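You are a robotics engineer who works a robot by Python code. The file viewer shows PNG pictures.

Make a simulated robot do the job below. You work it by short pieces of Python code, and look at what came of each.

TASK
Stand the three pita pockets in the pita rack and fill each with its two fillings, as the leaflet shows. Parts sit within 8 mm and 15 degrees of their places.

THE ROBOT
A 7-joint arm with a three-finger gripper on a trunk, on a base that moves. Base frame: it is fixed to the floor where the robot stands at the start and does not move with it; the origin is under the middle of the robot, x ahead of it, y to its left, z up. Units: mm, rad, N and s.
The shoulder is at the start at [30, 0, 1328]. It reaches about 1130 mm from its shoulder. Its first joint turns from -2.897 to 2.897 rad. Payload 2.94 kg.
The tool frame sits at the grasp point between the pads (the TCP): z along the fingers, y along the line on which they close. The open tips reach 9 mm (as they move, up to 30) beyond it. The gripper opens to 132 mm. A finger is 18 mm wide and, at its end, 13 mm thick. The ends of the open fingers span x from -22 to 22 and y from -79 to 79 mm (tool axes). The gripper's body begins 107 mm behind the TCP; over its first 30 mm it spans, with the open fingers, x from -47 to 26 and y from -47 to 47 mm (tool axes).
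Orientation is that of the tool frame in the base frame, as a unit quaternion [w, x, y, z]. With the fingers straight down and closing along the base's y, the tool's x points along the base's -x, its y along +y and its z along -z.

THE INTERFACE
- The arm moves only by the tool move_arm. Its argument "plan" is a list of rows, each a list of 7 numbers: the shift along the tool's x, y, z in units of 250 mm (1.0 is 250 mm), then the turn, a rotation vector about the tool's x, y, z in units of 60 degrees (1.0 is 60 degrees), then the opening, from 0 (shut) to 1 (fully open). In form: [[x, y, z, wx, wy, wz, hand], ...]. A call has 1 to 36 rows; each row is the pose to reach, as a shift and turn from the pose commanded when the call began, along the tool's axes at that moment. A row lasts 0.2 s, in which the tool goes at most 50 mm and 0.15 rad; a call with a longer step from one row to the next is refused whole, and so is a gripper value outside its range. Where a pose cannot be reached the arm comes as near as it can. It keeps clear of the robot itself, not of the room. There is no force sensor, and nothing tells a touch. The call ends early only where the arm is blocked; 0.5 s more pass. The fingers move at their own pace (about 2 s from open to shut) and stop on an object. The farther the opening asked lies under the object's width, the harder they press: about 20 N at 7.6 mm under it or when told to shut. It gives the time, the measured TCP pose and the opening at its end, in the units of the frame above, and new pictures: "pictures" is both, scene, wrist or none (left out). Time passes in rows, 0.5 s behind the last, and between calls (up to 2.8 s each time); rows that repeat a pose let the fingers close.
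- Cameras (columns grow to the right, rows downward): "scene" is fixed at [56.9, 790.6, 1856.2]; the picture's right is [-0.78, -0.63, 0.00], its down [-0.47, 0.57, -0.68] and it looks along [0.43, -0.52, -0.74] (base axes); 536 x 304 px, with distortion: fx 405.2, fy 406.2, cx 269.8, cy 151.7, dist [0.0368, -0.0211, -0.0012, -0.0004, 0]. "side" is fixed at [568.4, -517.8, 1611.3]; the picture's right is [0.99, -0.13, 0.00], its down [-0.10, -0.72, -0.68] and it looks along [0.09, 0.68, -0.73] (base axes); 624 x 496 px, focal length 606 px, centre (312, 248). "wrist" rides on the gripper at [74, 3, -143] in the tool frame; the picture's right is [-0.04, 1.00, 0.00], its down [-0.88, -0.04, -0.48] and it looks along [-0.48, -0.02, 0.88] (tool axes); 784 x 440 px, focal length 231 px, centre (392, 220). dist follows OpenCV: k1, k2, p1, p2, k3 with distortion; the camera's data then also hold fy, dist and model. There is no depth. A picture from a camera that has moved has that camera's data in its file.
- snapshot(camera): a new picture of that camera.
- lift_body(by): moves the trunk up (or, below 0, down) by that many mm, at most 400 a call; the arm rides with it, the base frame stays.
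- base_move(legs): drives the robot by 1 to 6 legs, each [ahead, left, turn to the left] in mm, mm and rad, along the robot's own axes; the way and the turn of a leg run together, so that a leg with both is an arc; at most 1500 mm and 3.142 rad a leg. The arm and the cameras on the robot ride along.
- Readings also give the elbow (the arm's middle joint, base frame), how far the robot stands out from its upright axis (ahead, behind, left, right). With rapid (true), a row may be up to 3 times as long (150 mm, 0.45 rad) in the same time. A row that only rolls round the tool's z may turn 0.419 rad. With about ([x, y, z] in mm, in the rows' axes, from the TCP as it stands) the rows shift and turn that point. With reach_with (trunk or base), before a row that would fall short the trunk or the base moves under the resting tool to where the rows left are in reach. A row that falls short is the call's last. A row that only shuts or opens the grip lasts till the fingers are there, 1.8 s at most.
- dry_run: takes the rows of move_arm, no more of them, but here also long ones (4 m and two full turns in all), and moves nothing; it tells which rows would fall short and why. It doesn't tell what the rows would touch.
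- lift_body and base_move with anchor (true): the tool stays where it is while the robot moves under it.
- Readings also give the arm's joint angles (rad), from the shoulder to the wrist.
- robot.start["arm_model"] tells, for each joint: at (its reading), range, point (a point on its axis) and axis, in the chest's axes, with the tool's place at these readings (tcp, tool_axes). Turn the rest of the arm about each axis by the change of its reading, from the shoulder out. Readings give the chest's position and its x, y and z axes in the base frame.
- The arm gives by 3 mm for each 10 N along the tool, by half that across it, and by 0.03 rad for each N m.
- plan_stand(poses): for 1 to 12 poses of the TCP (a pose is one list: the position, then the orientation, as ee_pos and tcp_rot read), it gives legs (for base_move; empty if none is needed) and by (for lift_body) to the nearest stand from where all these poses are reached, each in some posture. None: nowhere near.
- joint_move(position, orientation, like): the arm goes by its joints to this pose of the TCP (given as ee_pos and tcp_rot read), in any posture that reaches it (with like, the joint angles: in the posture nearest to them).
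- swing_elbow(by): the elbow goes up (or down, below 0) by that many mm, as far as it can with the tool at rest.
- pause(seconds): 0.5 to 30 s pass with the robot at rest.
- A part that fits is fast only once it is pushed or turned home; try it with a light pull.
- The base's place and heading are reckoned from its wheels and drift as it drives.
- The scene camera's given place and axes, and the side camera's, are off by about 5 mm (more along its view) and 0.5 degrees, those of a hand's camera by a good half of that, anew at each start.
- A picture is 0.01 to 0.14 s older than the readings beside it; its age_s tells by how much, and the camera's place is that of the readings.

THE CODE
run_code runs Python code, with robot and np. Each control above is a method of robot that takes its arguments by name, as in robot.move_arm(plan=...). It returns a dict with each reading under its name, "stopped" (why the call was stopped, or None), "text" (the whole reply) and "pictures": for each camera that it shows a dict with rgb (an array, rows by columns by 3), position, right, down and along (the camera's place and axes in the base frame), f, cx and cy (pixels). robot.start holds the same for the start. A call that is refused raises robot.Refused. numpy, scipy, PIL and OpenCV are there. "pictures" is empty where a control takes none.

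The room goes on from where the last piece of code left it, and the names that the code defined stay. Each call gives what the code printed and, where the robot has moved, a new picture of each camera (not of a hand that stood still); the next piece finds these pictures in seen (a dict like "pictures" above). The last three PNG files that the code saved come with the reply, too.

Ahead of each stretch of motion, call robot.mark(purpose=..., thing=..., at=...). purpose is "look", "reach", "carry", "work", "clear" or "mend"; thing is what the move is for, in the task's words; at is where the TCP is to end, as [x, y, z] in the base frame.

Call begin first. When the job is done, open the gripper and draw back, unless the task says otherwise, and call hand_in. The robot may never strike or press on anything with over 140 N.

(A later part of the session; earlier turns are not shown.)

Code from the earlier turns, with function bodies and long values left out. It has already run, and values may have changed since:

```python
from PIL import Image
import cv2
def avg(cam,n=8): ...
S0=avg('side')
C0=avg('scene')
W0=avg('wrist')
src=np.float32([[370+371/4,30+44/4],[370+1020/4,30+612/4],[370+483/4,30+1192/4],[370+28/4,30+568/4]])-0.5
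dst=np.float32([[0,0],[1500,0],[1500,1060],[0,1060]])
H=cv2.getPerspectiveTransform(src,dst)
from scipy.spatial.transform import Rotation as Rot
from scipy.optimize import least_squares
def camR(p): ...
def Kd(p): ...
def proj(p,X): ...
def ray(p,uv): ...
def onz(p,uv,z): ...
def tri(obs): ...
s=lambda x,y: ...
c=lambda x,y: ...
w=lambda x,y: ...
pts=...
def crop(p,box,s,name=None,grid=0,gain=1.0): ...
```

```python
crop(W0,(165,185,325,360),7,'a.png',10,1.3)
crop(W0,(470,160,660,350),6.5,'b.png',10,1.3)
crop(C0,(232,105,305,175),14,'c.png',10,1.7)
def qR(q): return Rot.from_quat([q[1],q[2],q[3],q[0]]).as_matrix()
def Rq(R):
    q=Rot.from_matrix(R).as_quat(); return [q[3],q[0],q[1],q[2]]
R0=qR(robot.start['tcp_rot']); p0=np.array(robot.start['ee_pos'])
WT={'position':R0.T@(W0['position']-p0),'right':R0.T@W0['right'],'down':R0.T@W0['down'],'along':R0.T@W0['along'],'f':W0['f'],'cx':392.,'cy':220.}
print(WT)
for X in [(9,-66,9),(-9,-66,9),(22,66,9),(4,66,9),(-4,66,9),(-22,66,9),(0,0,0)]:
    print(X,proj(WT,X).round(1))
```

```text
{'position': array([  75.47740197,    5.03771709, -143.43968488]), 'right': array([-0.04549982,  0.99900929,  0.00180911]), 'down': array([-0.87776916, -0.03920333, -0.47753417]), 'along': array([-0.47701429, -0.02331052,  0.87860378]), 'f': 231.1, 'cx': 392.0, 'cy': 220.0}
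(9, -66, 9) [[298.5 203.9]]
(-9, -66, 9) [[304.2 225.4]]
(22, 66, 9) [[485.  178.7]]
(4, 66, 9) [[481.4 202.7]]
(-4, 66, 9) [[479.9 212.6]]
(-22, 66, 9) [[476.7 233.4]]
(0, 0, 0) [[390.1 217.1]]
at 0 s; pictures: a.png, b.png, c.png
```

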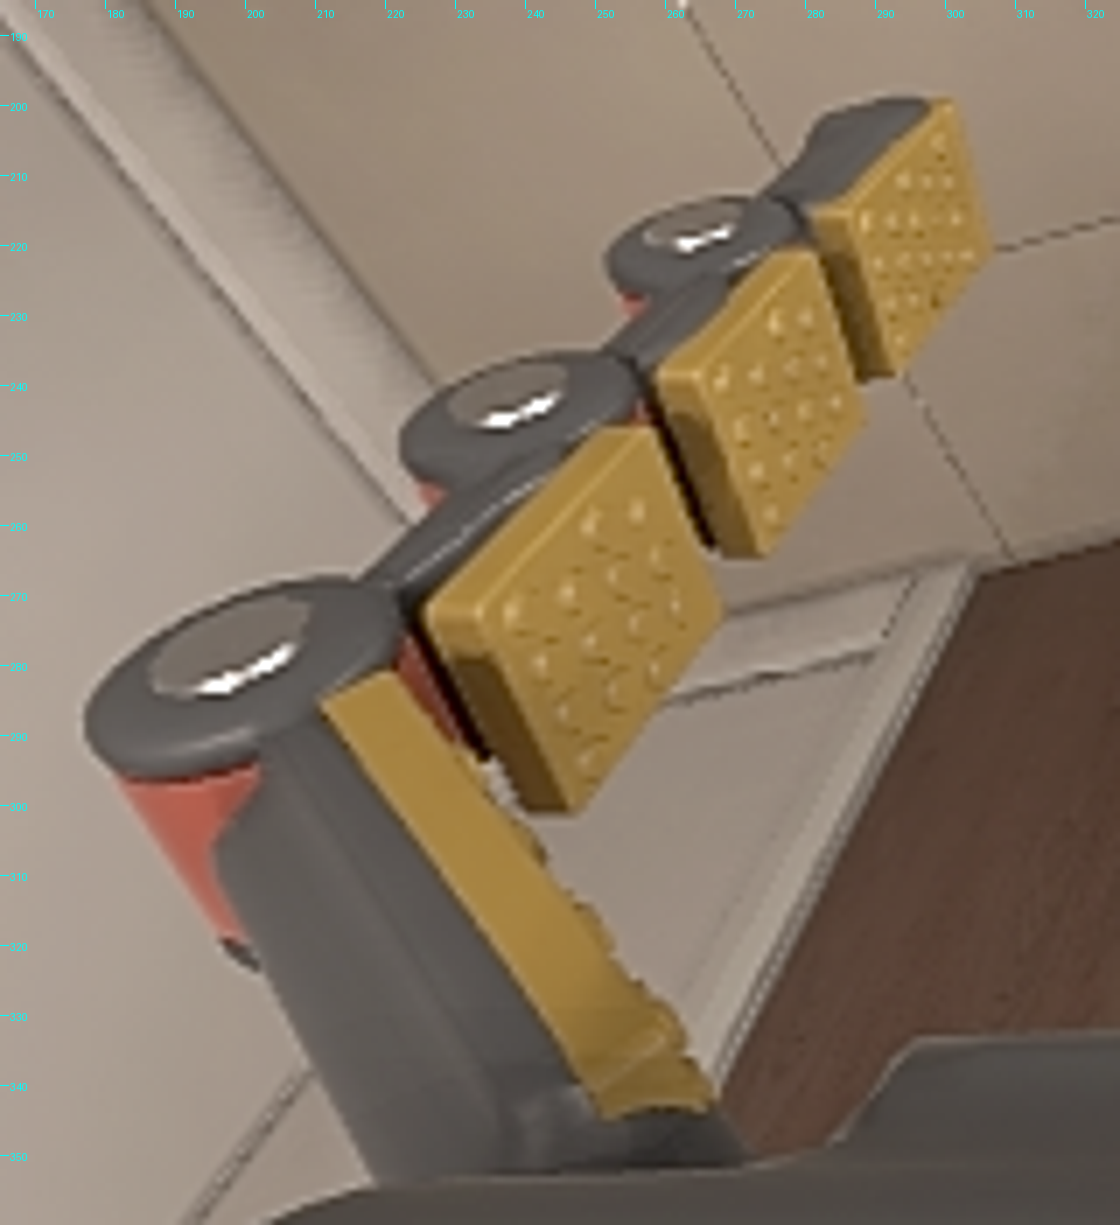

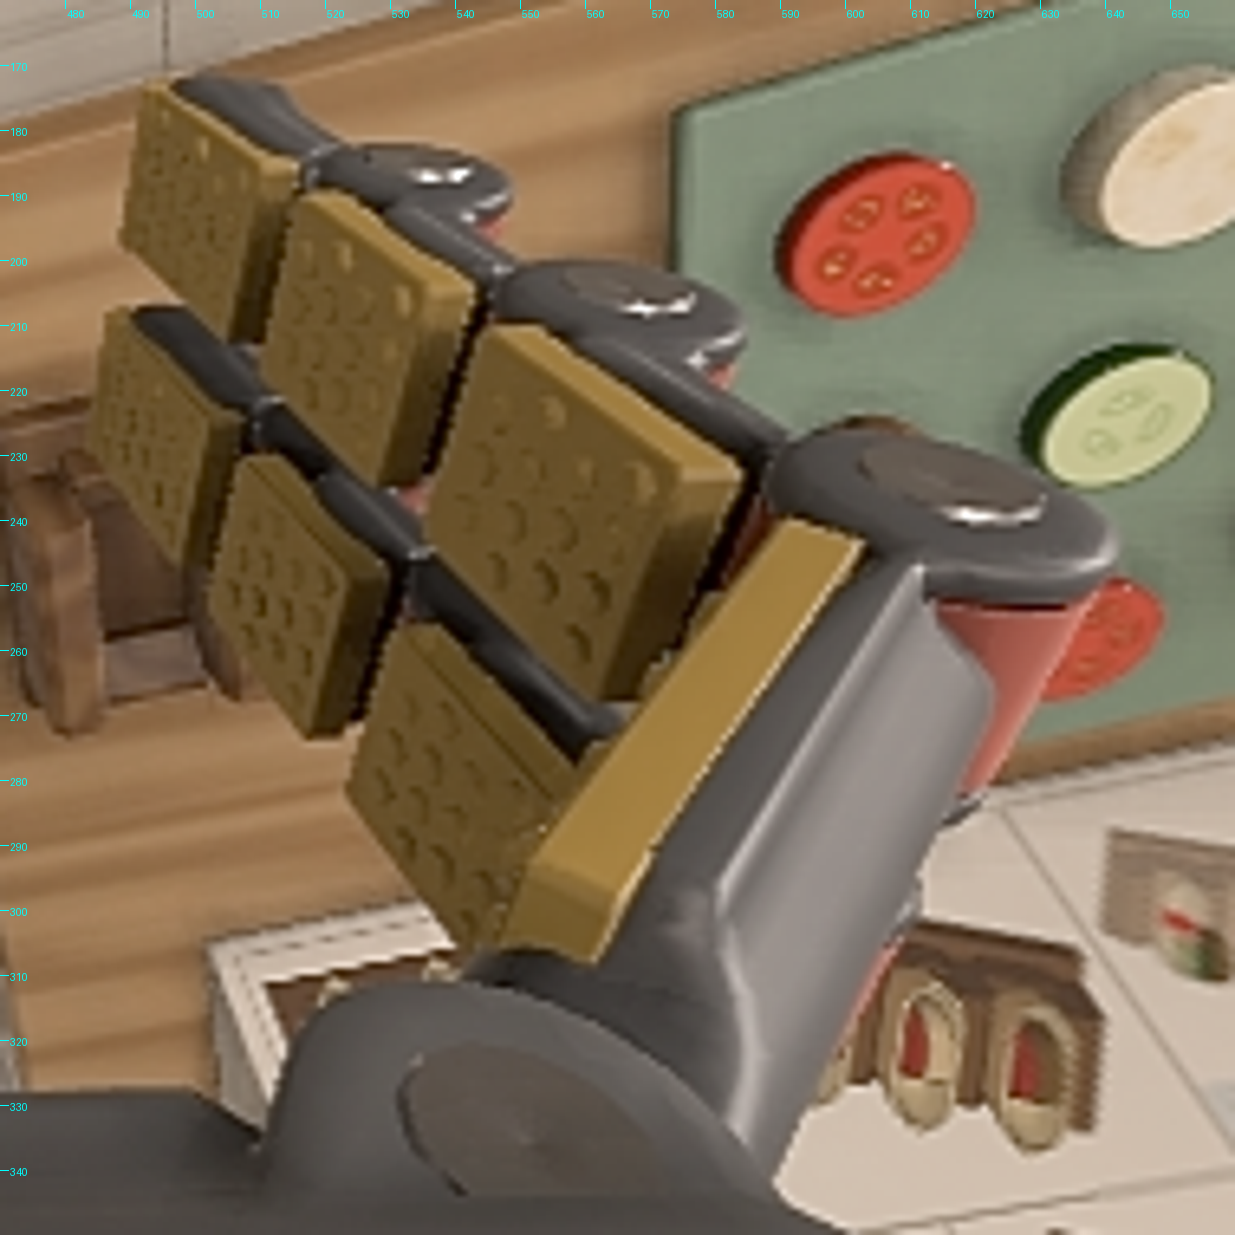

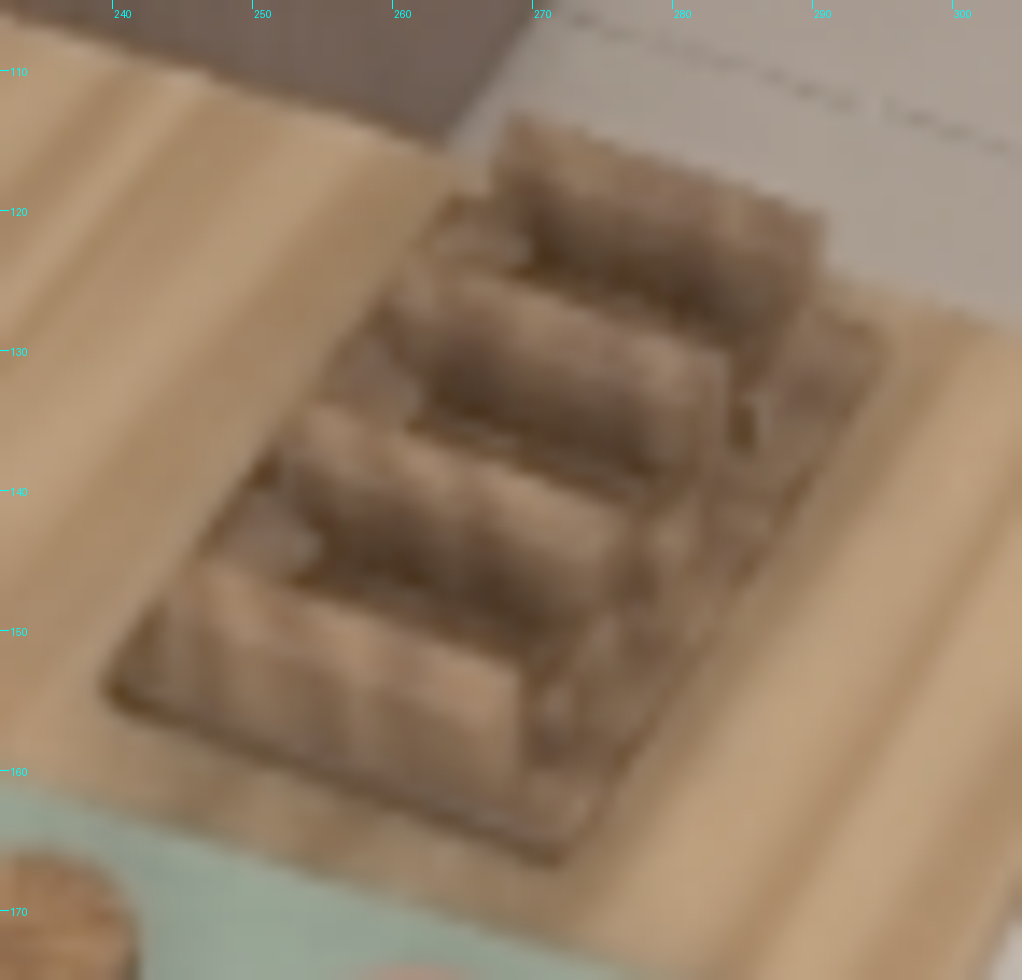

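```python
def onplane(p,uv,n,d):
    v=ray(p,uv); n=np.array(n,float); return p['position']+v*(d-n@p['position'])/(n@v)
def adj(p,dp,dw):
    q=dict(p); R=Rot.from_rotvec(dw).as_matrix(); M=camR(p)@R.T
    q['position']=p['position']+dp; q['right'],q['down'],q['along']=M; return q
WN={'position':np.array([74,3,-143.]),'right':np.array([-0.0435,0.999,0.0]),'down':np.array([-0.878,-0.038,-0.477]),'along':np.array([-0.477,-0.021,0.879]),'f':231.1,'cx':392.,'cy':220.}
th=[(301.5,199),(307,220.5),(293,238.5),(286,214.5),(281.5,220.5),(288.5,244),(275,264.5),(264.5,238),(258.5,246),(268,272),(247.5,301),(234,273.5)]
fa=[(493,173),(488.5,197),(505,212),(511.5,185),(517,189.5),(509.5,215),(528,234),(537.5,205),(544.5,210),(535,237),(562,267),(575,234)]
fb=[(486.5,207.5),(483,229.5),(498.5,247.5),(503,223.5),(507,229.5),(501.5,253),(517.5,273),(524.5,248),(530.5,256),(523,281)]
def padmodel(a,g=65.9):
    zs=a[:6]; hw=a[6]; off=a[7]; out=[]
    for xc,y,n in((0,-g,12),(off,g,12),(-off,g,10)):
        L=[]
        for k in range(3):
            L+=[(xc+hw,y,zs[2*k]),(xc-hw,y,zs[2*k]),(xc-hw,y,zs[2*k+1]),(xc+hw,y,zs[2*k+1])]
        out+=L[:n]
    return np.array(out)
def res(a):
    q=adj(WN,a[8:11],a[11:14])
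    return np.r_[(proj(q,padmodel(a))-np.array(th+fa+fb)).ravel(),a[8:11]/3,a[11:14]/0.006]
r=least_squares(res,[9,-9,-14,-30,-35,-55,9,13,0,0,0,0,0,0])
print(r.x.round(3),np.abs(r.fun).max(),np.std(r.fun))
WF=adj(WN,r.x[8:11],r.x[11:14])
for nm,uv,x in [('baseA',(552,334),25),('k1A',(616.5,233),25),('k2A',(567.5,204),24),('k3A',(533.5,185),23),('k1T',(198.5,278),12),('k2T',(238,241),11),('k3T',(264,218),10)]:
    print(nm,onplane(WF,uv,(1,0,0),x).round(1))
print(r.fun[:68].reshape(-1,2).round(1).T)
```

```text
[ 6.6960e+00 -1.8600e+01 -2.4837e+01 -4.4578e+01 -5.0565e+01 -7.0394e+01
  8.1530e+00  1.2773e+01 -6.0560e+00 -2.7710e+00 -0.0000e+00 -5.0000e-03
  9.0000e-03  1.0000e-03] 3.526941595007429 0.8719471783739506
baseA [  25.    30.3 -113.2]
k1A [ 25.   72.9 -77.8]
k2A [ 24.   74.3 -52.2]
k3A [ 23.   74.7 -25. ]
k1T [ 12.  -73.9 -77.1]
k2T [ 11.  -75.2 -50.5]
k3T [ 10.  -75.5 -24.8]
[[-1.1 -1.5 -0.5 -0.2 -0.   0.2 -0.7  0.6  0.5  1.1  0.4  0.3  0.3  1.
   0.4 -0.7 -0.9  0.7  0.2 -1.2 -0.7 -0.2 -0.   0.3  1.1  1.3 -0.3 -0.3
   0.2  0.8 -0.  -0.4 -0.3 -0. ]
 [-0.1 -0.9 -0.3  0.8 -0.4 -0.3 -0.2  0.6 -0.7 -0.2  1.  -0.4 -0.5 -1.5
  -0.7  0.4 -0.3  1.  -0.  -0.9 -0.4  3.5  0.6 -1.2  0.  -2.2 -0.9  1.3
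   0.4 -0.7  0.5  1.2  0.2  0.2]]
at 0 s; pictures: none, as the robot has not moved
```

```python
def ortho(p,z,x0,x1,y0,y1,s=4,yaw=0.0,gain=1.0,grid=20):
    # picture: up = +u, left = +v
    from PIL import ImageDraw
    us=np.arange(x1,x0,-1/s)-0.5/s; vs=np.arange(y1,y0,-1/s)-0.5/s
    U,V=np.meshgrid(us,vs,indexing='ij'); cs,sn=np.cos(yaw),np.sin(yaw)
    X=np.stack([U*cs-V*sn,U*sn+V*cs,np.full_like(U,z)],-1).reshape(-1,3)
    uv=(proj(p,X)-0.5).reshape(*U.shape,2).astype(np.float32)
    a=cv2.remap(p['rgb'],uv[...,0],uv[...,1],cv2.INTER_CUBIC)
    if gain!=1: a=np.clip(255*(a/255.)**(1/gain),0,255).astype(np.uint8)
    im=Image.fromarray(a); d=ImageDraw.Draw(im)
    if grid:
        for u in range(int(np.ceil(x0/grid))*grid,int(x1),grid):
            d.text((2,(x1-u)*s-5),str(u),fill='cyan')
            for v in range(int(np.ceil(y0/grid))*grid,int(y1),grid):
                x,y=(y1-v)*s,(x1-u)*s; d.line([(x-2,y),(x+2,y)],fill='cyan'); d.line([(x,y-2),(x,y+2)],fill='cyan')
        for v in range(int(np.ceil(y0/grid))*grid,int(y1),grid): d.text(((y1-v)*s-8,2),str(v),fill='cyan')
    return im
YAW=np.radians(16.3)
ortho(S0,816,560,870,-50,160,5,YAW).save('a.png')
ortho(C0,816,560,870,-50,160,5,YAW).save('b.png')
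ortho(S0,822,560,870,110,320,5,YAW).save('c.png')
```

```text
at 0 s; pictures: a.png, b.png, c.png
```

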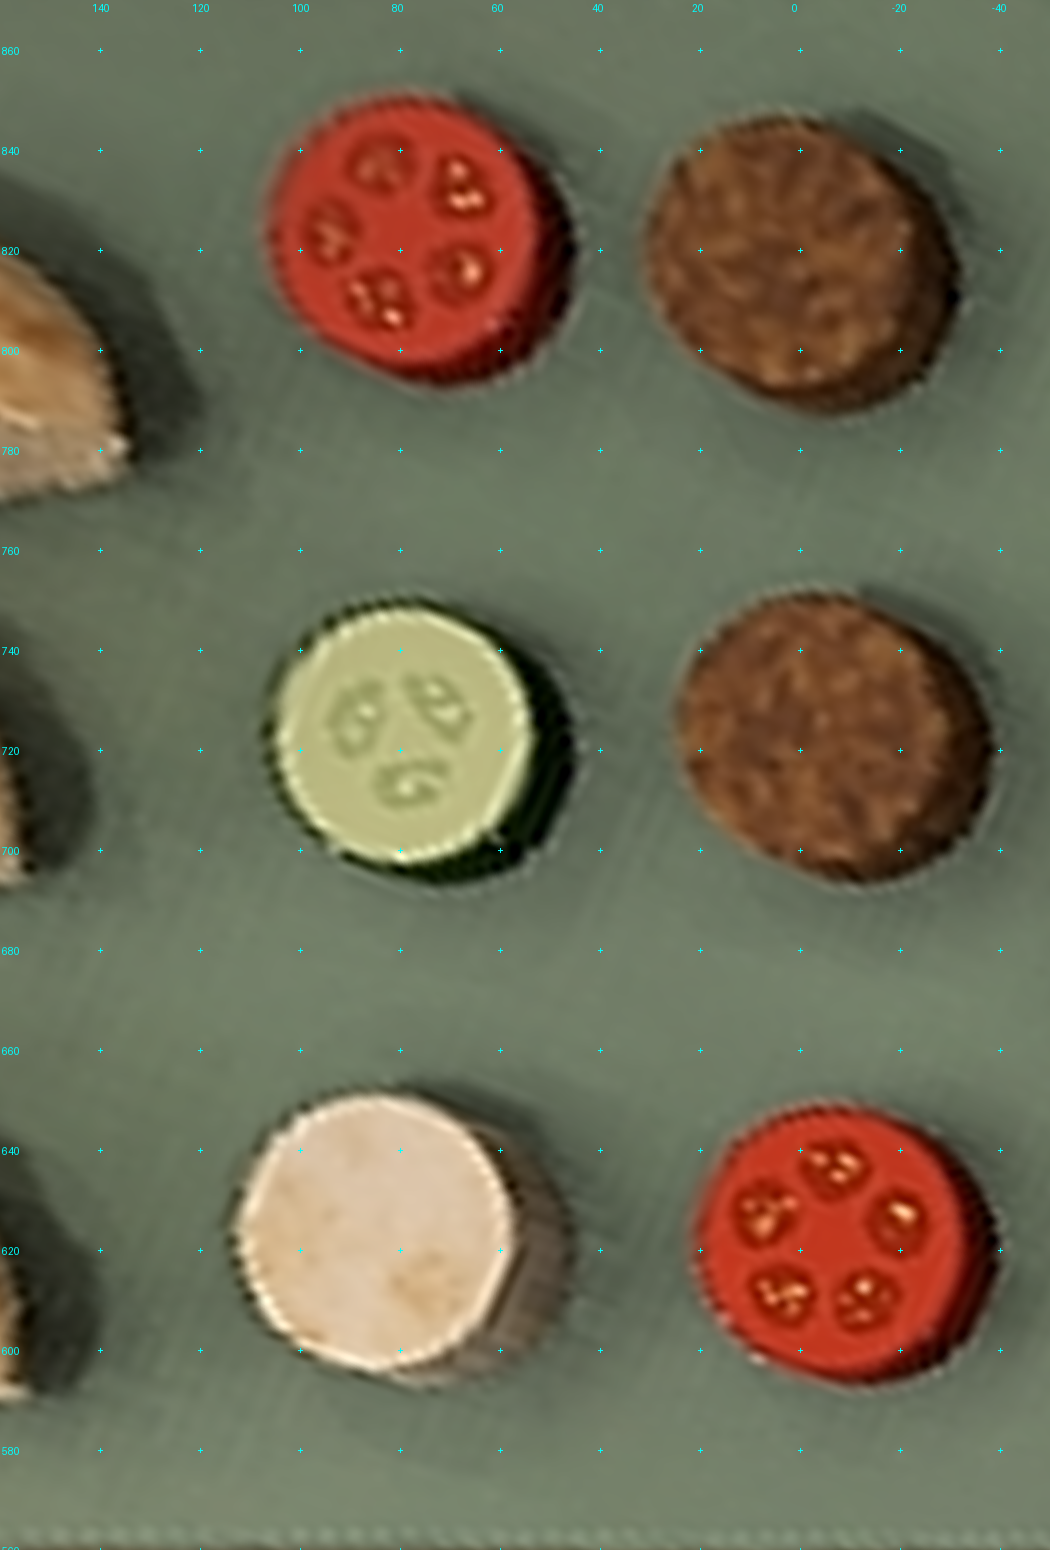

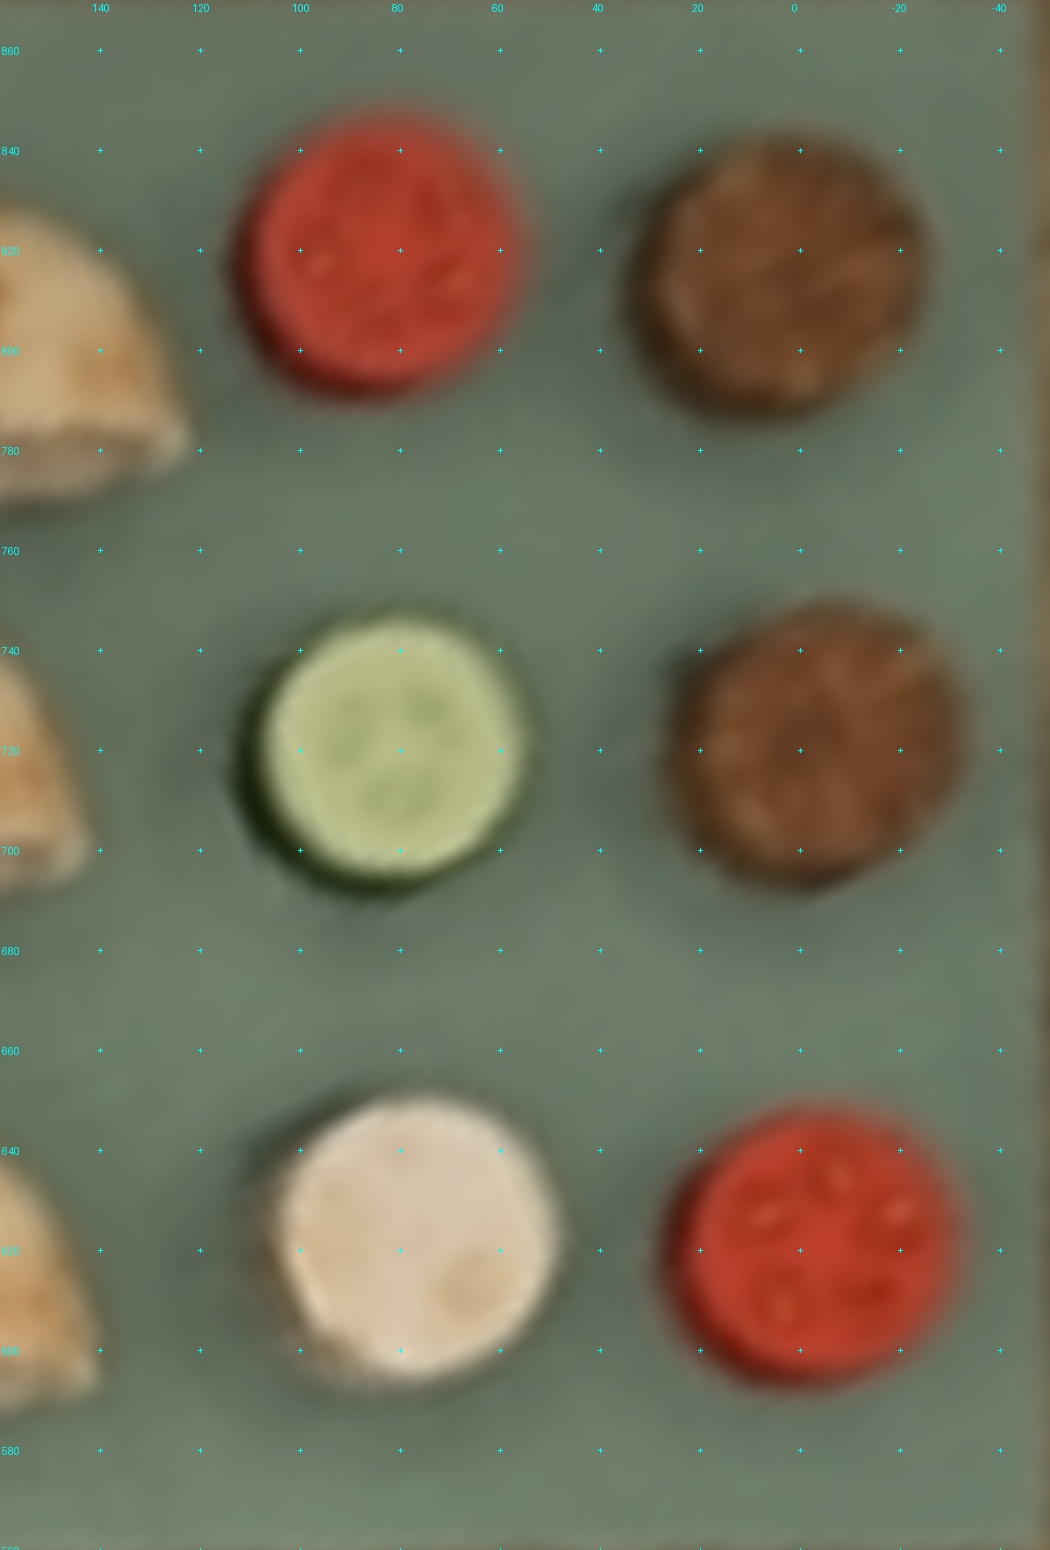

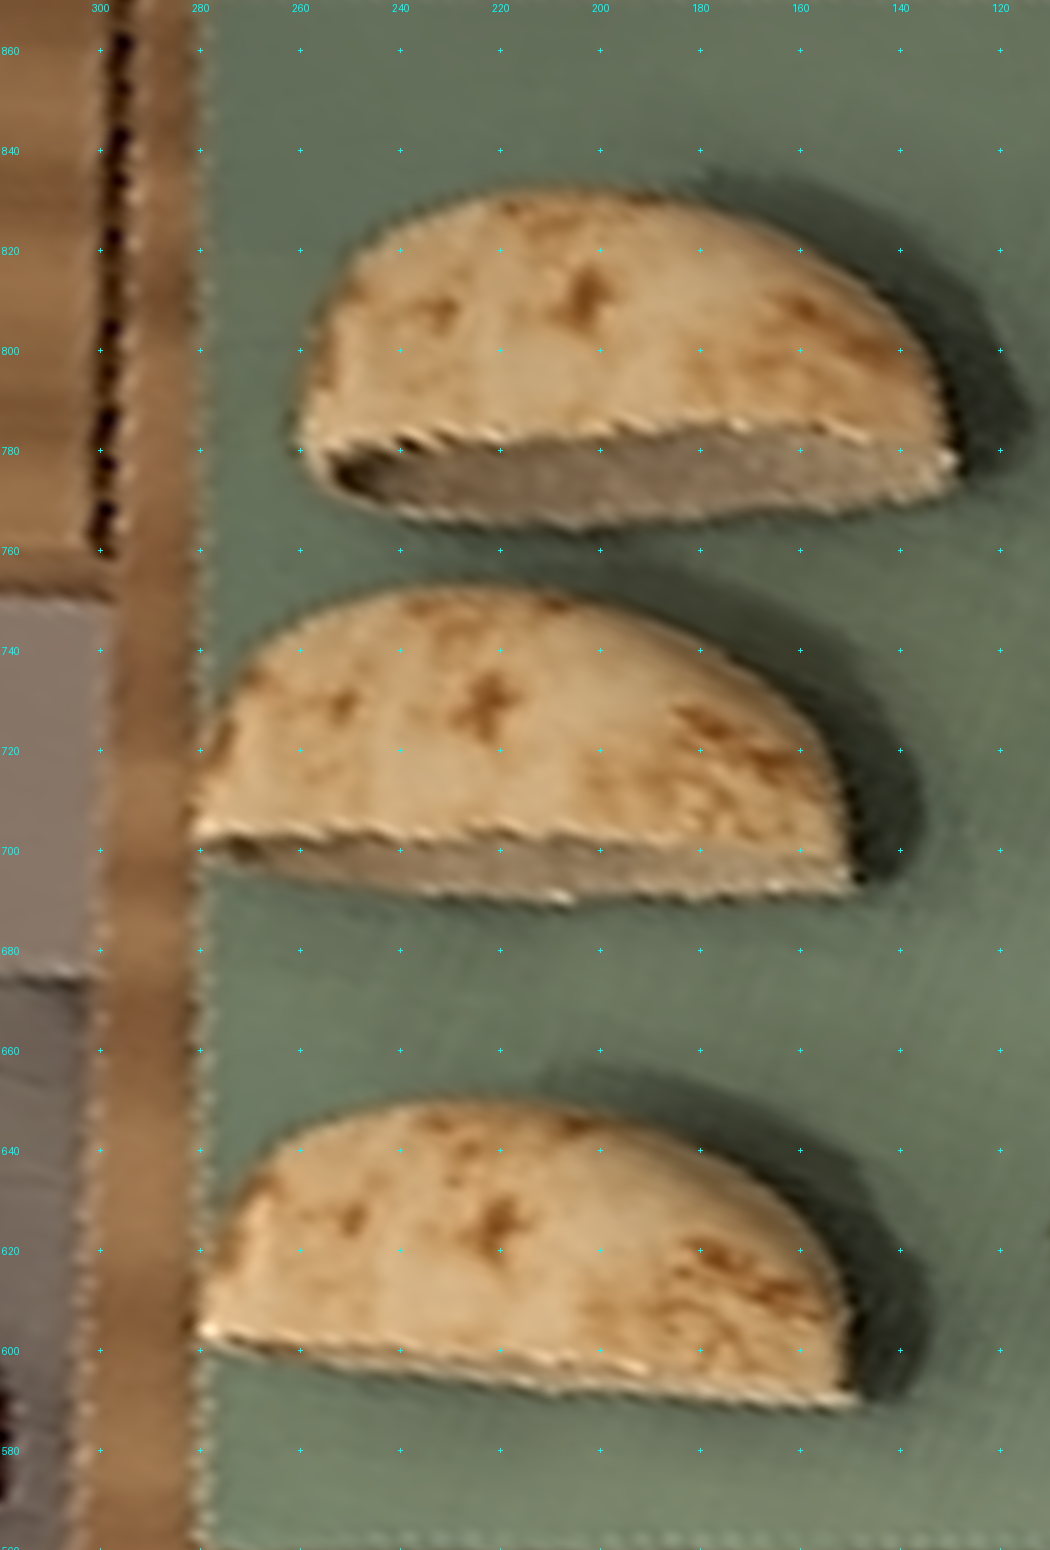

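```python
from scipy.spatial.transform import Slerp
Z=np.array([0,0,1.])
def T(u,v,z): return np.array([u*np.cos(YAW)-v*np.sin(YAW),u*np.sin(YAW)+v*np.cos(YAW),z])
def UV(X):
    X=np.array(X,float); return np.stack([X[...,0]*np.cos(YAW)+X[...,1]*np.sin(YAW),-X[...,0]*np.sin(YAW)+X[...,1]*np.cos(YAW),X[...,2]],-1)
def hd(deg): return np.array([np.cos(np.radians(deg)),np.sin(np.radians(deg)),0])
def Ryz(y,z):
    z=z/np.linalg.norm(z); y=y-z*(y@z); y=y/np.linalg.norm(y); return np.stack([np.cross(y,z),y,z],1)
def Rpinch(yaw,t):
    t=np.radians(t); return Ryz(Z+0.0,hd(yaw)*np.cos(t)-Z*np.sin(t))
def Rdown(yaw): return Ryz(hd(yaw+90),-Z)
def tipz(g): return 9-35.0+np.sqrt(56**2-(g/2-22.3)**2)
def slerp(Ra,Rb,t): return Ra@Rot.from_rotvec(Rot.from_matrix(Ra.T@Rb).as_rotvec()*t).as_matrix()
def ang(Ra,Rb): return np.linalg.norm(Rot.from_matrix(Ra.T@Rb).as_rotvec())
CMD={'p':p0.copy(),'R':Rdown(0),'g':132.}
def lerp(a,b,t): return (a[0]+(b[0]-a[0])*t,slerp(a[1],b[1],t),a[2]+(b[2]-a[2])*t)
def path(wps,start=None,w=0.135,acc=2.0):
    """wps: (p,R,gap,speed mm/row,blend mm). returns poses per row"""
    st=start or (CMD['p'],CMD['R'],CMD['g'])
    K=[st]+[(np.array(a[0],float),a[1],float(a[2])) for a in wps]; V=[a[3] for a in wps]; B=[a[4] if len(a)>4 else 0 for a in wps]
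    L=[max(np.linalg.norm(K[i+1][0]-K[i][0]),ang(K[i][1],K[i+1][1])*150,1e-3) for i in range(len(wps))]
    D=[];SP=[];t0=0
    for i in range(len(wps)):
        f=min(0.5,B[i]/L[i]) if i<len(wps)-1 else 0
        for t in np.linspace(t0,1-f,60): D.append(lerp(K[i],K[i+1],t)); SP.append(V[i])
        t0=0
        if f>0:
            t0=min(0.5,B[i]/L[i+1]); a=lerp(K[i],K[i+1],1-f); b=lerp(K[i+1],K[i+2],t0)
            for t in np.linspace(0,1,40):
                D.append(lerp(lerp(a,K[i+1],t),lerp(K[i+1],b,t),t)); SP.append(V[i]+(V[i+1]-V[i])*t)
    s=np.r_[0,np.cumsum([max(np.linalg.norm(D[i+1][0]-D[i][0])/SP[i+1],ang(D[i][1],D[i+1][1])/w,1e-9) for i in range(len(D)-1)])]
    S=s[-1]; a=min(acc,S); N=max(1,int(np.ceil(S+a)))
    tt=np.linspace(0,N,2001); vel=np.minimum(1,np.minimum(tt,N-tt)/max(a,1e-6)); c=np.cumsum(vel); c=c/c[-1]*S
    out=[]
    for k in range(1,N+1):
        sk=np.interp(k,tt,c); j=min(max(np.searchsorted(s,sk)-1,0),len(D)-2)
        out.append(lerp(D[j],D[j+1],np.clip((sk-s[j])/(s[j+1]-s[j]),0,1)))
    out[-1]=K[-1]
    return out
def rows(poses):
    p,R=CMD['p'],CMD['R']
    return [[float(x) for x in np.r_[R.T@(a[0]-p)/250,Rot.from_matrix(R.T@a[1]).as_rotvec()/np.radians(60),np.clip(a[2]/132,0,1)]] for a in poses]
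LOG=[];LAST=robot.start
def run(poses,pictures='none',**kw):
    global LAST
    for i in range(0,len(poses),36):
        ch=poses[i:i+36]
        r=robot.move_arm(plan=rows(ch),pictures=pictures,**kw); LAST=r
        CMD.update(p=ch[-1][0].copy(),R=ch[-1][1].copy(),g=ch[-1][2])
        e=np.array(r['ee_pos'])-CMD['p']; er=Rot.from_matrix(qR(r['tcp_rot'])@CMD['R'].T).as_rotvec()
        print(len(ch),'rows t',r['time_s'],'uvz',UV(r['ee_pos']).round(1),'err',e.round(1),er.round(3),'gap',r['finger_gap'],'q',r['joint angles'],'stop',r['stopped'])
        LOG.append({k:v for k,v in r.items() if k!='pictures'})
        if r['stopped'] or np.linalg.norm(e)>8: print(r['text']); break
    return r
def dry(poses):
    r=robot.dry_run(plan=rows(poses)); print(r['text']); return r
def mark(purpose,thing,at): robot.mark(purpose=purpose,thing=thing,at=[float(round(x,1)) for x in at])
R1=Rpinch(10.3,12); m1=T(596,210,839)
pre1=m1-R1[:,2]*(28+55)
ps=path([(pre1,R1,20,45)])
print(len(ps),pre1); dry(ps)
```

```text
18 [433.22600764 354.32018834 856.25667034]
would fall short: row 12, 13, 14, 15, 16, 17, 18 (row 12: joint 3, 5 at its end (1 is at the shoulder); short by 22.0 mm and 0.052 rad; another posture of the arm reaches the last pose; with reach_with the robot looks for a place from which the rows are in reach)
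at 0 s; pictures: scene, wrist, side
```

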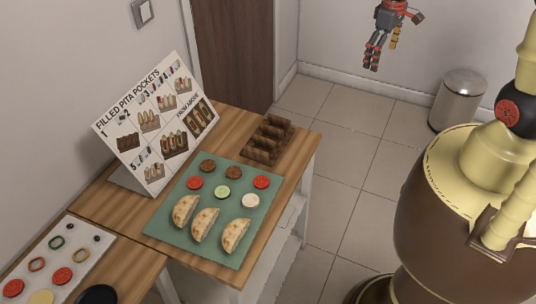

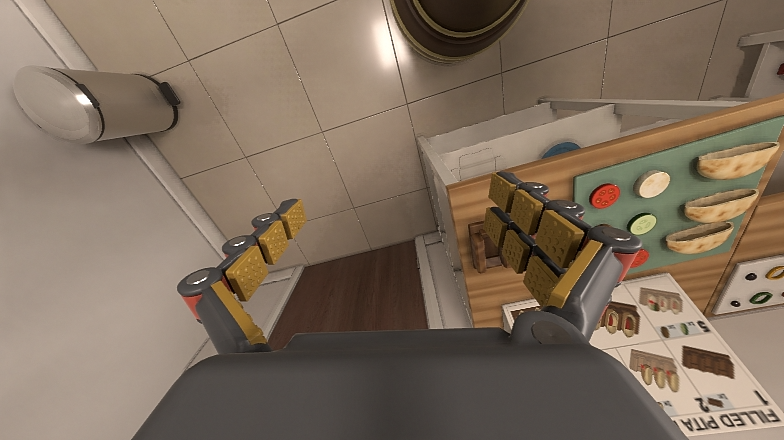

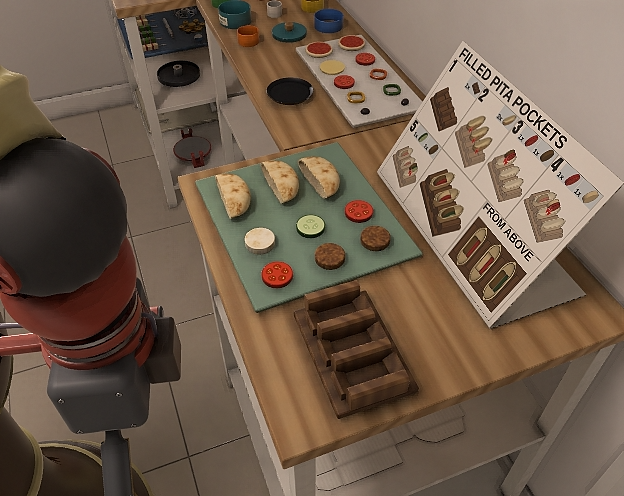

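```python
AM=robot.start['arm_model']; Q0=np.array(AM['at']); QL=np.array(AM['range']); AP=np.array(AM['point']); AA=np.array(AM['axis']); AA/=np.linalg.norm(AA,axis=1)[:,None]
CH=np.array(robot.start['chest position']); CA=np.array(robot.start['chest axes']).T
def rodr(a,t):
    K=np.array([[0,-a[2],a[1]],[a[2],0,-a[0]],[-a[1],a[0],0]]); return np.eye(3)+np.sin(t)*K+(1-np.cos(t))*K@K
TA=np.array(AM['tool_axes']).T
def fk(q,ch=None,full=False):
    ch=CH if ch is None else ch
    R=np.eye(3);t=np.zeros(3);pts=[]
    for i in range(7):
        pts.append(R@AP[i]+t)
        Ri=rodr(AA[i],q[i]-Q0[i]); t=t+R@(AP[i]-Ri@AP[i]); R=R@Ri
    p=CA@(R@np.array(AM['tcp'])+t)+ch; Rt=CA@R@TA
    if full: return p,Rt,np.array(pts)@CA.T+ch
    return p,Rt
print(fk(Q0))
def ik(p,R,q0,ch=None,wq=0.3):
    def f(q):
        a,b=fk(q,ch); return np.r_[a-p,Rot.from_matrix(b@R.T).as_rotvec()*300,(q-q0)*wq]
    r=least_squares(f,np.clip(q0,QL[:,0]+1e-3,QL[:,1]-1e-3),bounds=(QL[:,0],QL[:,1]))
    return r.x,np.linalg.norm(r.fun[:6])
def allik(p,R,ch=None,n=14):
    rng=np.random.default_rng(0); out=[]
    for i in range(n):
        q0=np.array([-np.arctan2(p[1],p[0]),0.7,0.6,1.6,rng.uniform(-2.5,2.5),rng.uniform(-1.8,1.8),rng.uniform(-2.8,2.8)])
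        q,e=ik(p,R,q0,ch)
        if e<1 and not any(np.abs(q[4:]-o[4:]).max()<0.6 for o in out): out.append(q)
    return out
Rs=Rdown(13)
def Rhor(yaw,t,up=1):
    t=np.radians(t); z=hd(yaw)*np.cos(t)-Z*np.sin(t); return Ryz(np.cross(z,Z)*up,z)
keys={'pre1':(pre1,R1),'g1':(m1,R1),'g3':(T(770,192,839),Rpinch(17,12)),'slot3':(T(674,-235,870),Rs),'slot1':(T(674,-117,870),Rs),
'hor+v':(T(674,-160,890),Rhor(103,0)),'hor-v':(T(674,-110,890),Rhor(-77,0)),'hor+v3':(T(674,-280,890),Rhor(103,0)),'disc':(T(820,80,835),Rdown(16)),'discy':(T(820,80,835),Rdown(106))}
for k,(p,R) in keys.items():
    for q in allik(p,R): print(k,q.round(2),fk(q,full=True)[2][[3,5]].round(0).tolist())
```

```text
(array([ 454.85482, -272.47846, 1123.82984]), array([[-1.00002368e+00, -4.81000000e-06,  2.70000000e-03],
       [ 7.04000000e-06,  1.00000143e+00, -2.00000000e-04],
       [-2.70000000e-03, -2.00000000e-04, -1.00002511e+00]]))
pre1 [-1.13  0.88  1.2   1.19  0.93 -1.43  1.67] [[179.0, 314.0, 1327.0], [175.0, 308.0, 912.0]]
pre1 [-1.13  1.18  0.63  1.61 -2.22  1.53 -1.34] [[207.0, 374.0, 1320.0], [175.0, 307.0, 912.0]]
g1 [-0.96  0.98  1.1   1.09  0.77 -1.38  1.59] [[237.0, 296.0, 1308.0], [255.0, 322.0, 895.0]]
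g1 [-0.96  1.23  0.59  1.49 -2.38  1.48 -1.46] [[269.0, 342.0, 1309.0], [255.0, 322.0, 895.0]]
g3 [-0.67  1.12  0.93  0.85 -2.73  1.14 -1.67] [[326.0, 238.0, 1286.0], [434.0, 324.0, 895.0]]
g3 [-0.67  1.15  0.85  0.93  0.4  -1.16  1.48] [[334.0, 243.0, 1289.0], [434.0, 324.0, 895.0]]
slot3 [ 0.05  1.03  0.29  1.22 -0.    0.6  -0.28] [[447.0, -22.0, 1457.0], [713.0, -36.0, 1138.0]]
slot1 [-0.12  0.91  0.46  1.22 -0.    0.55 -0.11] [[430.0, 48.0, 1468.0], [680.0, 77.0, 1138.0]]
hor-v [-0.53  1.66  0.11  0.83 -1.31  1.72 -0.52] [[403.0, 219.0, 1222.0], [617.0, 345.0, 890.0]]
hor-v [-0.53  1.58  0.32  0.66  1.83 -1.73  2.58] [[392.0, 213.0, 1213.0], [617.0, 345.0, 890.0]]
disc [-0.39  1.42  0.13  0.68  0.    0.91  0.12] [[440.0, 172.0, 1324.0], [765.0, 307.0, 1103.0]]
discy [-0.39  1.45  0.06  0.73  0.    0.9  -1.46] [[442.0, 173.0, 1327.0], [765.0, 307.0, 1103.0]]
at 0 s; pictures: none, as the robot has not moved
```

```python
def follow(poses,q=None,show=True):
    q=np.array(LAST['joint angles']) if q is None else q; ch=np.array(LAST['chest position']); out=[]
    for p,R,g in poses:
        q,e=ik(p,R,q,ch); out.append(q)
        if show: print('tip',UV(p+R[:,2]*tipz(g)).round(0),'wrist',(p-R[:,2]*268).round(0),q.round(2),round(e,1))
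    return out
qB=np.array([-1.13,1.18,0.63,1.61,-2.22,1.53,-1.34])
pm,Rm=fk(Q0+(qB-Q0)*0.6); print(UV(pm),Rm.round(2))
ps=path([(T(500,20,950),Rm,60,45,200),(pre1,R1,20,45)],w=0.14)
follow(ps); dry(ps);
```

```text
[ 480.29048305 -176.32899589  977.28131035] [[ 0.84 -0.5   0.23]
 [-0.03 -0.46 -0.89]
 [ 0.55  0.73 -0.4 ]]
tip [ 367. -389. 1109.] wrist [ 466. -268. 1386.] [ 0.55  0.22  0.5   1.77 -0.03  0.67 -0.56] 0.0
tip [ 371. -373. 1101.] wrist [ 480. -244. 1379.] [ 0.5   0.23  0.5   1.77 -0.1   0.69 -0.53] 0.0
tip [ 377. -353. 1091.] wrist [ 497. -210. 1368.] [ 0.42  0.25  0.51  1.76 -0.2   0.72 -0.5 ] 0.0
tip [ 382. -334. 1081.] wrist [ 513. -175. 1356.] [ 0.35  0.27  0.51  1.76 -0.28  0.75 -0.48] 0.0
tip [ 387. -314. 1071.] wrist [ 527. -139. 1342.] [ 0.27  0.29  0.52  1.75 -0.35  0.79 -0.46] 0.0
tip [ 393. -295. 1062.] wrist [ 538. -101. 1327.] [ 0.2   0.32  0.53  1.74 -0.42  0.83 -0.46] 0.0
tip [ 398. -275. 1053.] wrist [ 547.  -63. 1311.] [ 0.12  0.35  0.53  1.72 -0.47  0.87 -0.46] 0.0
tip [ 403. -257. 1044.] wrist [ 553.  -24. 1294.] [ 0.05  0.39  0.54  1.71 -0.52  0.92 -0.47] 0.0
tip [ 409. -238. 1035.] wrist [ 557.   16. 1275.] [-0.03  0.43  0.54  1.69 -0.56  0.96 -0.48] 0.0
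tip [ 414. -219. 1027.] wrist [ 558.   55. 1256.] [-0.1   0.47  0.55  1.67 -0.6   1.   -0.51] 0.0
tip [ 420. -201. 1019.] wrist [ 556.   93. 1237.] [-0.17  0.52  0.55  1.65 -0.63  1.04 -0.54] 0.0
tip [ 427. -182. 1011.] wrist [ 552.  131. 1217.] [-0.24  0.56  0.55  1.63 -0.66  1.08 -0.57] 0.0
tip [ 433. -164. 1003.] wrist [ 544.  168. 1197.] [-0.31  0.61  0.55  1.61 -0.69  1.12 -0.62] 0.0
tip [ 440. -146.  995.] wrist [ 534.  203. 1177.] [-0.38  0.65  0.54  1.58 -0.72  1.16 -0.66] 0.0
tip [ 447. -128.  988.] wrist [ 521.  237. 1157.] [-0.45  0.7   0.54  1.56 -0.75  1.19 -0.71] 0.0
tip [ 454. -110.  980.] wrist [ 506.  269. 1138.] [-0.51  0.74  0.54  1.54 -0.78  1.22 -0.76] 0.0
tip [461. -92. 973.] wrist [ 487.  298. 1118.] [-0.58  0.79  0.54  1.52 -0.82  1.25 -0.81] 0.0
tip [468. -74. 965.] wrist [ 467.  325. 1099.] [-0.64  0.83  0.54  1.5  -0.86  1.28 -0.86] 0.0
tip [475. -56. 958.] wrist [ 445.  348. 1081.] [-0.7   0.86  0.54  1.48 -0.9   1.3  -0.91] 0.0
tip [482. -38. 951.] wrist [ 421.  369. 1063.] [-0.75  0.9   0.54  1.47 -0.95  1.31 -0.96] 0.0
tip [489. -20. 944.] wrist [ 395.  385. 1046.] [-0.81  0.93  0.54  1.46 -1.    1.33 -1.01] 0.0
tip [496.  -2. 936.] wrist [ 369.  399. 1029.] [-0.86  0.96  0.55  1.45 -1.05  1.34 -1.05] 0.0
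tip [503.  16. 929.] wrist [ 343.  408. 1014.] [-0.91  0.99  0.55  1.45 -1.11  1.35 -1.09] 0.0
tip [509.  34. 922.] wrist [317. 413. 999.] [-0.96  1.02  0.56  1.45 -1.18  1.35 -1.12] 0.0
tip [515.  52. 915.] wrist [292. 415. 985.] [-1.01  1.04  0.57  1.45 -1.25  1.36 -1.15] 0.0
tip [520.  70. 908.] wrist [267. 412. 972.] [-1.05  1.06  0.58  1.46 -1.33  1.37 -1.17] 0.0
tip [525.  88. 901.] wrist [244. 405. 959.] [-1.08  1.07  0.6   1.47 -1.42  1.38 -1.19] 0.0
tip [529. 105. 894.] wrist [224. 396. 948.] [-1.11  1.09  0.61  1.48 -1.51  1.39 -1.2 ] 0.0
tip [532. 123. 887.] wrist [206. 383. 937.] [-1.14  1.1   0.63  1.49 -1.61  1.41 -1.21] 0.0
tip [535. 141. 880.] wrist [192. 369. 929.] [-1.15  1.11  0.65  1.5  -1.72  1.42 -1.23] 0.0
tip [538. 160. 873.] wrist [182. 354. 922.] [-1.16  1.13  0.66  1.52 -1.83  1.45 -1.25] 0.0
tip [540. 178. 866.] wrist [176. 338. 917.] [-1.16  1.13  0.68  1.53 -1.95  1.47 -1.27] 0.0
tip [542. 197. 858.] wrist [174. 322. 914.] [-1.15  1.14  0.69  1.55 -2.09  1.5  -1.31] 0.0
tip [543. 211. 852.] wrist [175. 311. 912.] [-1.13  1.14  0.69  1.56 -2.19  1.51 -1.34] 0.0
tip [543. 216. 850.] wrist [175. 307. 912.] [-1.13  1.14  0.7   1.57 -2.22  1.52 -1.36] 0.0
every row is in reach
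at 0 s; pictures: scene, wrist, side
```

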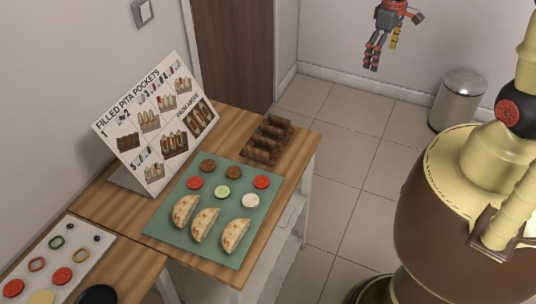

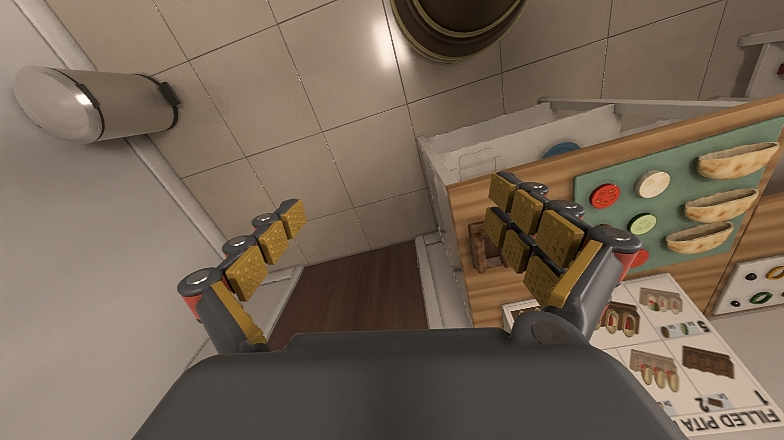

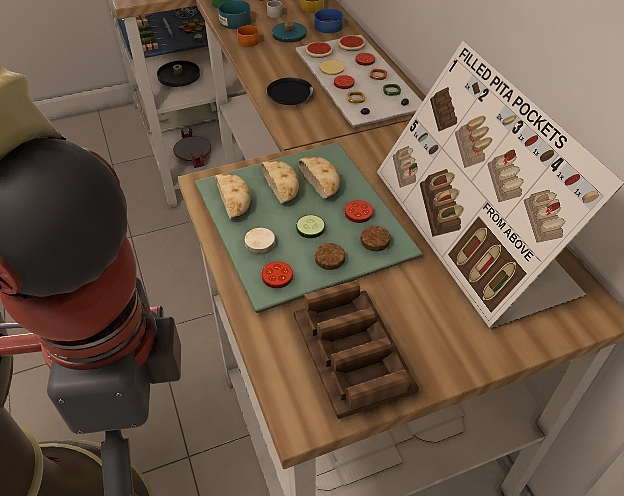

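```python
def Rypr(yaw,t,roll):
    t=np.radians(t); z=hd(yaw)*np.cos(t)-Z*np.sin(t)
    return Ryz(hd(yaw+90),z)@Rot.from_rotvec([0,0,np.radians(roll)]).as_matrix()
print(ang(Rypr(10.3,12,90),R1))
ps=path([(T(470,10,965),Rypr(-22,52,30),55,45,250),(pre1,R1,20,45)],w=0.14)
follow(ps); dry(ps);
```

```text
1.9572114997512753e-16
tip [ 368. -384. 1106.] wrist [ 456. -265. 1385.] [ 0.56  0.2   0.51  1.79  0.02  0.63 -0.55] 0.0
tip [ 377. -353. 1092.] wrist [ 441. -234. 1372.] [ 0.52  0.16  0.54  1.85  0.07  0.53 -0.49] 0.0
tip [ 389. -313. 1073.] wrist [ 422. -191. 1355.] [ 0.45  0.11  0.59  1.93  0.15  0.39 -0.42] 0.0
tip [ 401. -274. 1054.] wrist [ 403. -147. 1336.] [ 0.37  0.06  0.65  2.    0.26  0.24 -0.36] 0.0
tip [ 413. -234. 1037.] wrist [ 384. -101. 1316.] [ 0.28 -0.02  0.78  2.01  0.42  0.11 -0.33] 0.0
tip [ 425. -195. 1020.] wrist [ 366.  -53. 1295.] [ 0.16 -0.14  0.97  1.97  0.52  0.   -0.23] 0.0
tip [ 437. -156. 1003.] wrist [ 349.   -6. 1273.] [ 0.02 -0.2   1.1   1.94  0.59 -0.12 -0.09] 0.0
tip [ 450. -117.  987.] wrist [ 332.   40. 1249.] [-0.13 -0.23  1.2   1.9   0.66 -0.24  0.07] 0.0
tip [462. -78. 970.] wrist [ 315.   84. 1224.] [-0.28 -0.23  1.29  1.85  0.74 -0.36  0.23] 0.0
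tip [474. -38. 954.] wrist [ 297.  125. 1197.] [-0.43 -0.21  1.38  1.77  0.82 -0.46  0.39] 0.0
tip [485.   1. 938.] wrist [ 279.  163. 1168.] [-0.58 -0.17  1.47  1.67  0.88 -0.57  0.55] 0.0
tip [497.  41. 921.] wrist [ 259.  196. 1135.] [-0.7  -0.12  1.56  1.55  0.91 -0.67  0.73] 0.0
tip [507.  76. 907.] wrist [ 240.  221. 1102.] [-0.81 -0.06  1.65  1.42  0.92 -0.77  0.89] 0.0
tip [516. 107. 894.] wrist [ 223.  237. 1067.] [-0.88  0.07  1.66  1.33  0.89 -0.9   1.08] 0.0
tip [523. 134. 883.] wrist [ 208.  251. 1032.] [-0.95  0.21  1.66  1.23  0.87 -1.02  1.24] 0.0
tip [530. 162. 872.] wrist [195. 267. 993.] [-1.01  0.35  1.66  1.1   0.89 -1.13  1.36] 0.0
tip [537. 189. 861.] wrist [184. 286. 953.] [-1.07  0.51  1.65  0.95  0.92 -1.24  1.46] 0.0
tip [542. 209. 853.] wrist [177. 302. 922.] [-1.11  0.63  1.63  0.84  0.95 -1.31  1.52] 0.0
tip [543. 216. 850.] wrist [175. 307. 912.] [-1.13  0.68  1.62  0.8   0.95 -1.33  1.53] 0.0
every row is in reach
at 0 s; pictures: scene, wrist, side
```

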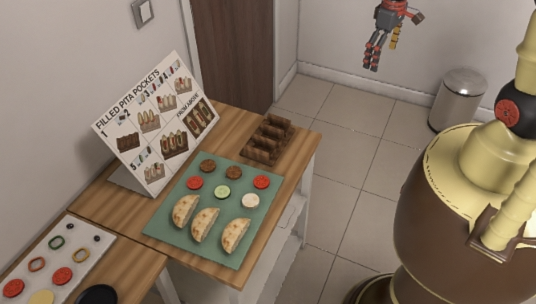

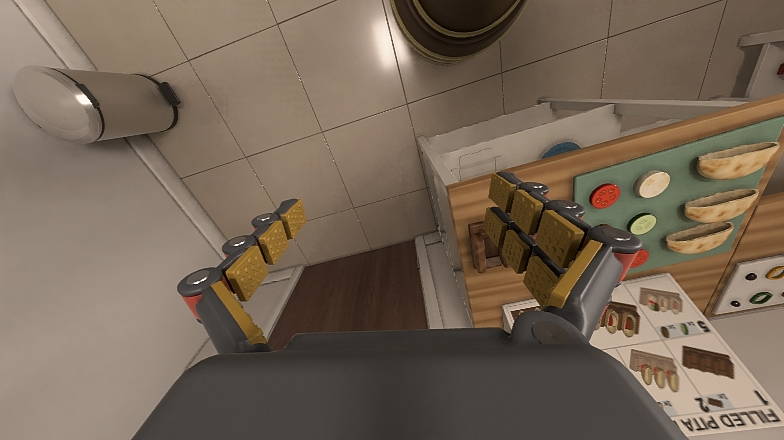

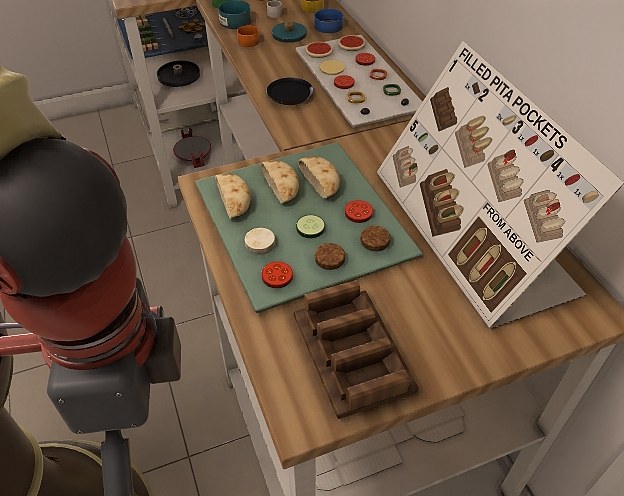

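```python
mark('reach','first pita pocket',pre1)
r=run(ps)
def look(n=4,cams=('wrist','side','scene')):
    d={c:avg(c,n) for c in cams}; d['p']=np.array(LAST['ee_pos']); d['R']=qR(LAST['tcp_rot']); d['g']=LAST['finger_gap']; d['cmd']=dict(CMD); VIEWS.append(d); return d
VIEWS=[{'wrist':W0,'side':S0,'scene':C0,'p':p0,'R':R0,'g':131.8}]
V=look(); print(LAST['chest position'])
crop(V['wrist'],(250,80,550,330),5,'a.png',20,1.2)
```

```text
19 rows t 5.6 uvz [513.4 219.8 856.5] err [-2.1  0.8  0.2] [-0.003 -0.001 -0.002] gap 20.0 q [-1.138, 0.679, 1.475, 1.011, 0.956, -1.377, 1.59] stop None
[3.0, 5.6, 1311.8]
at 6 s; pictures: scene, wrist, side, a.png
```

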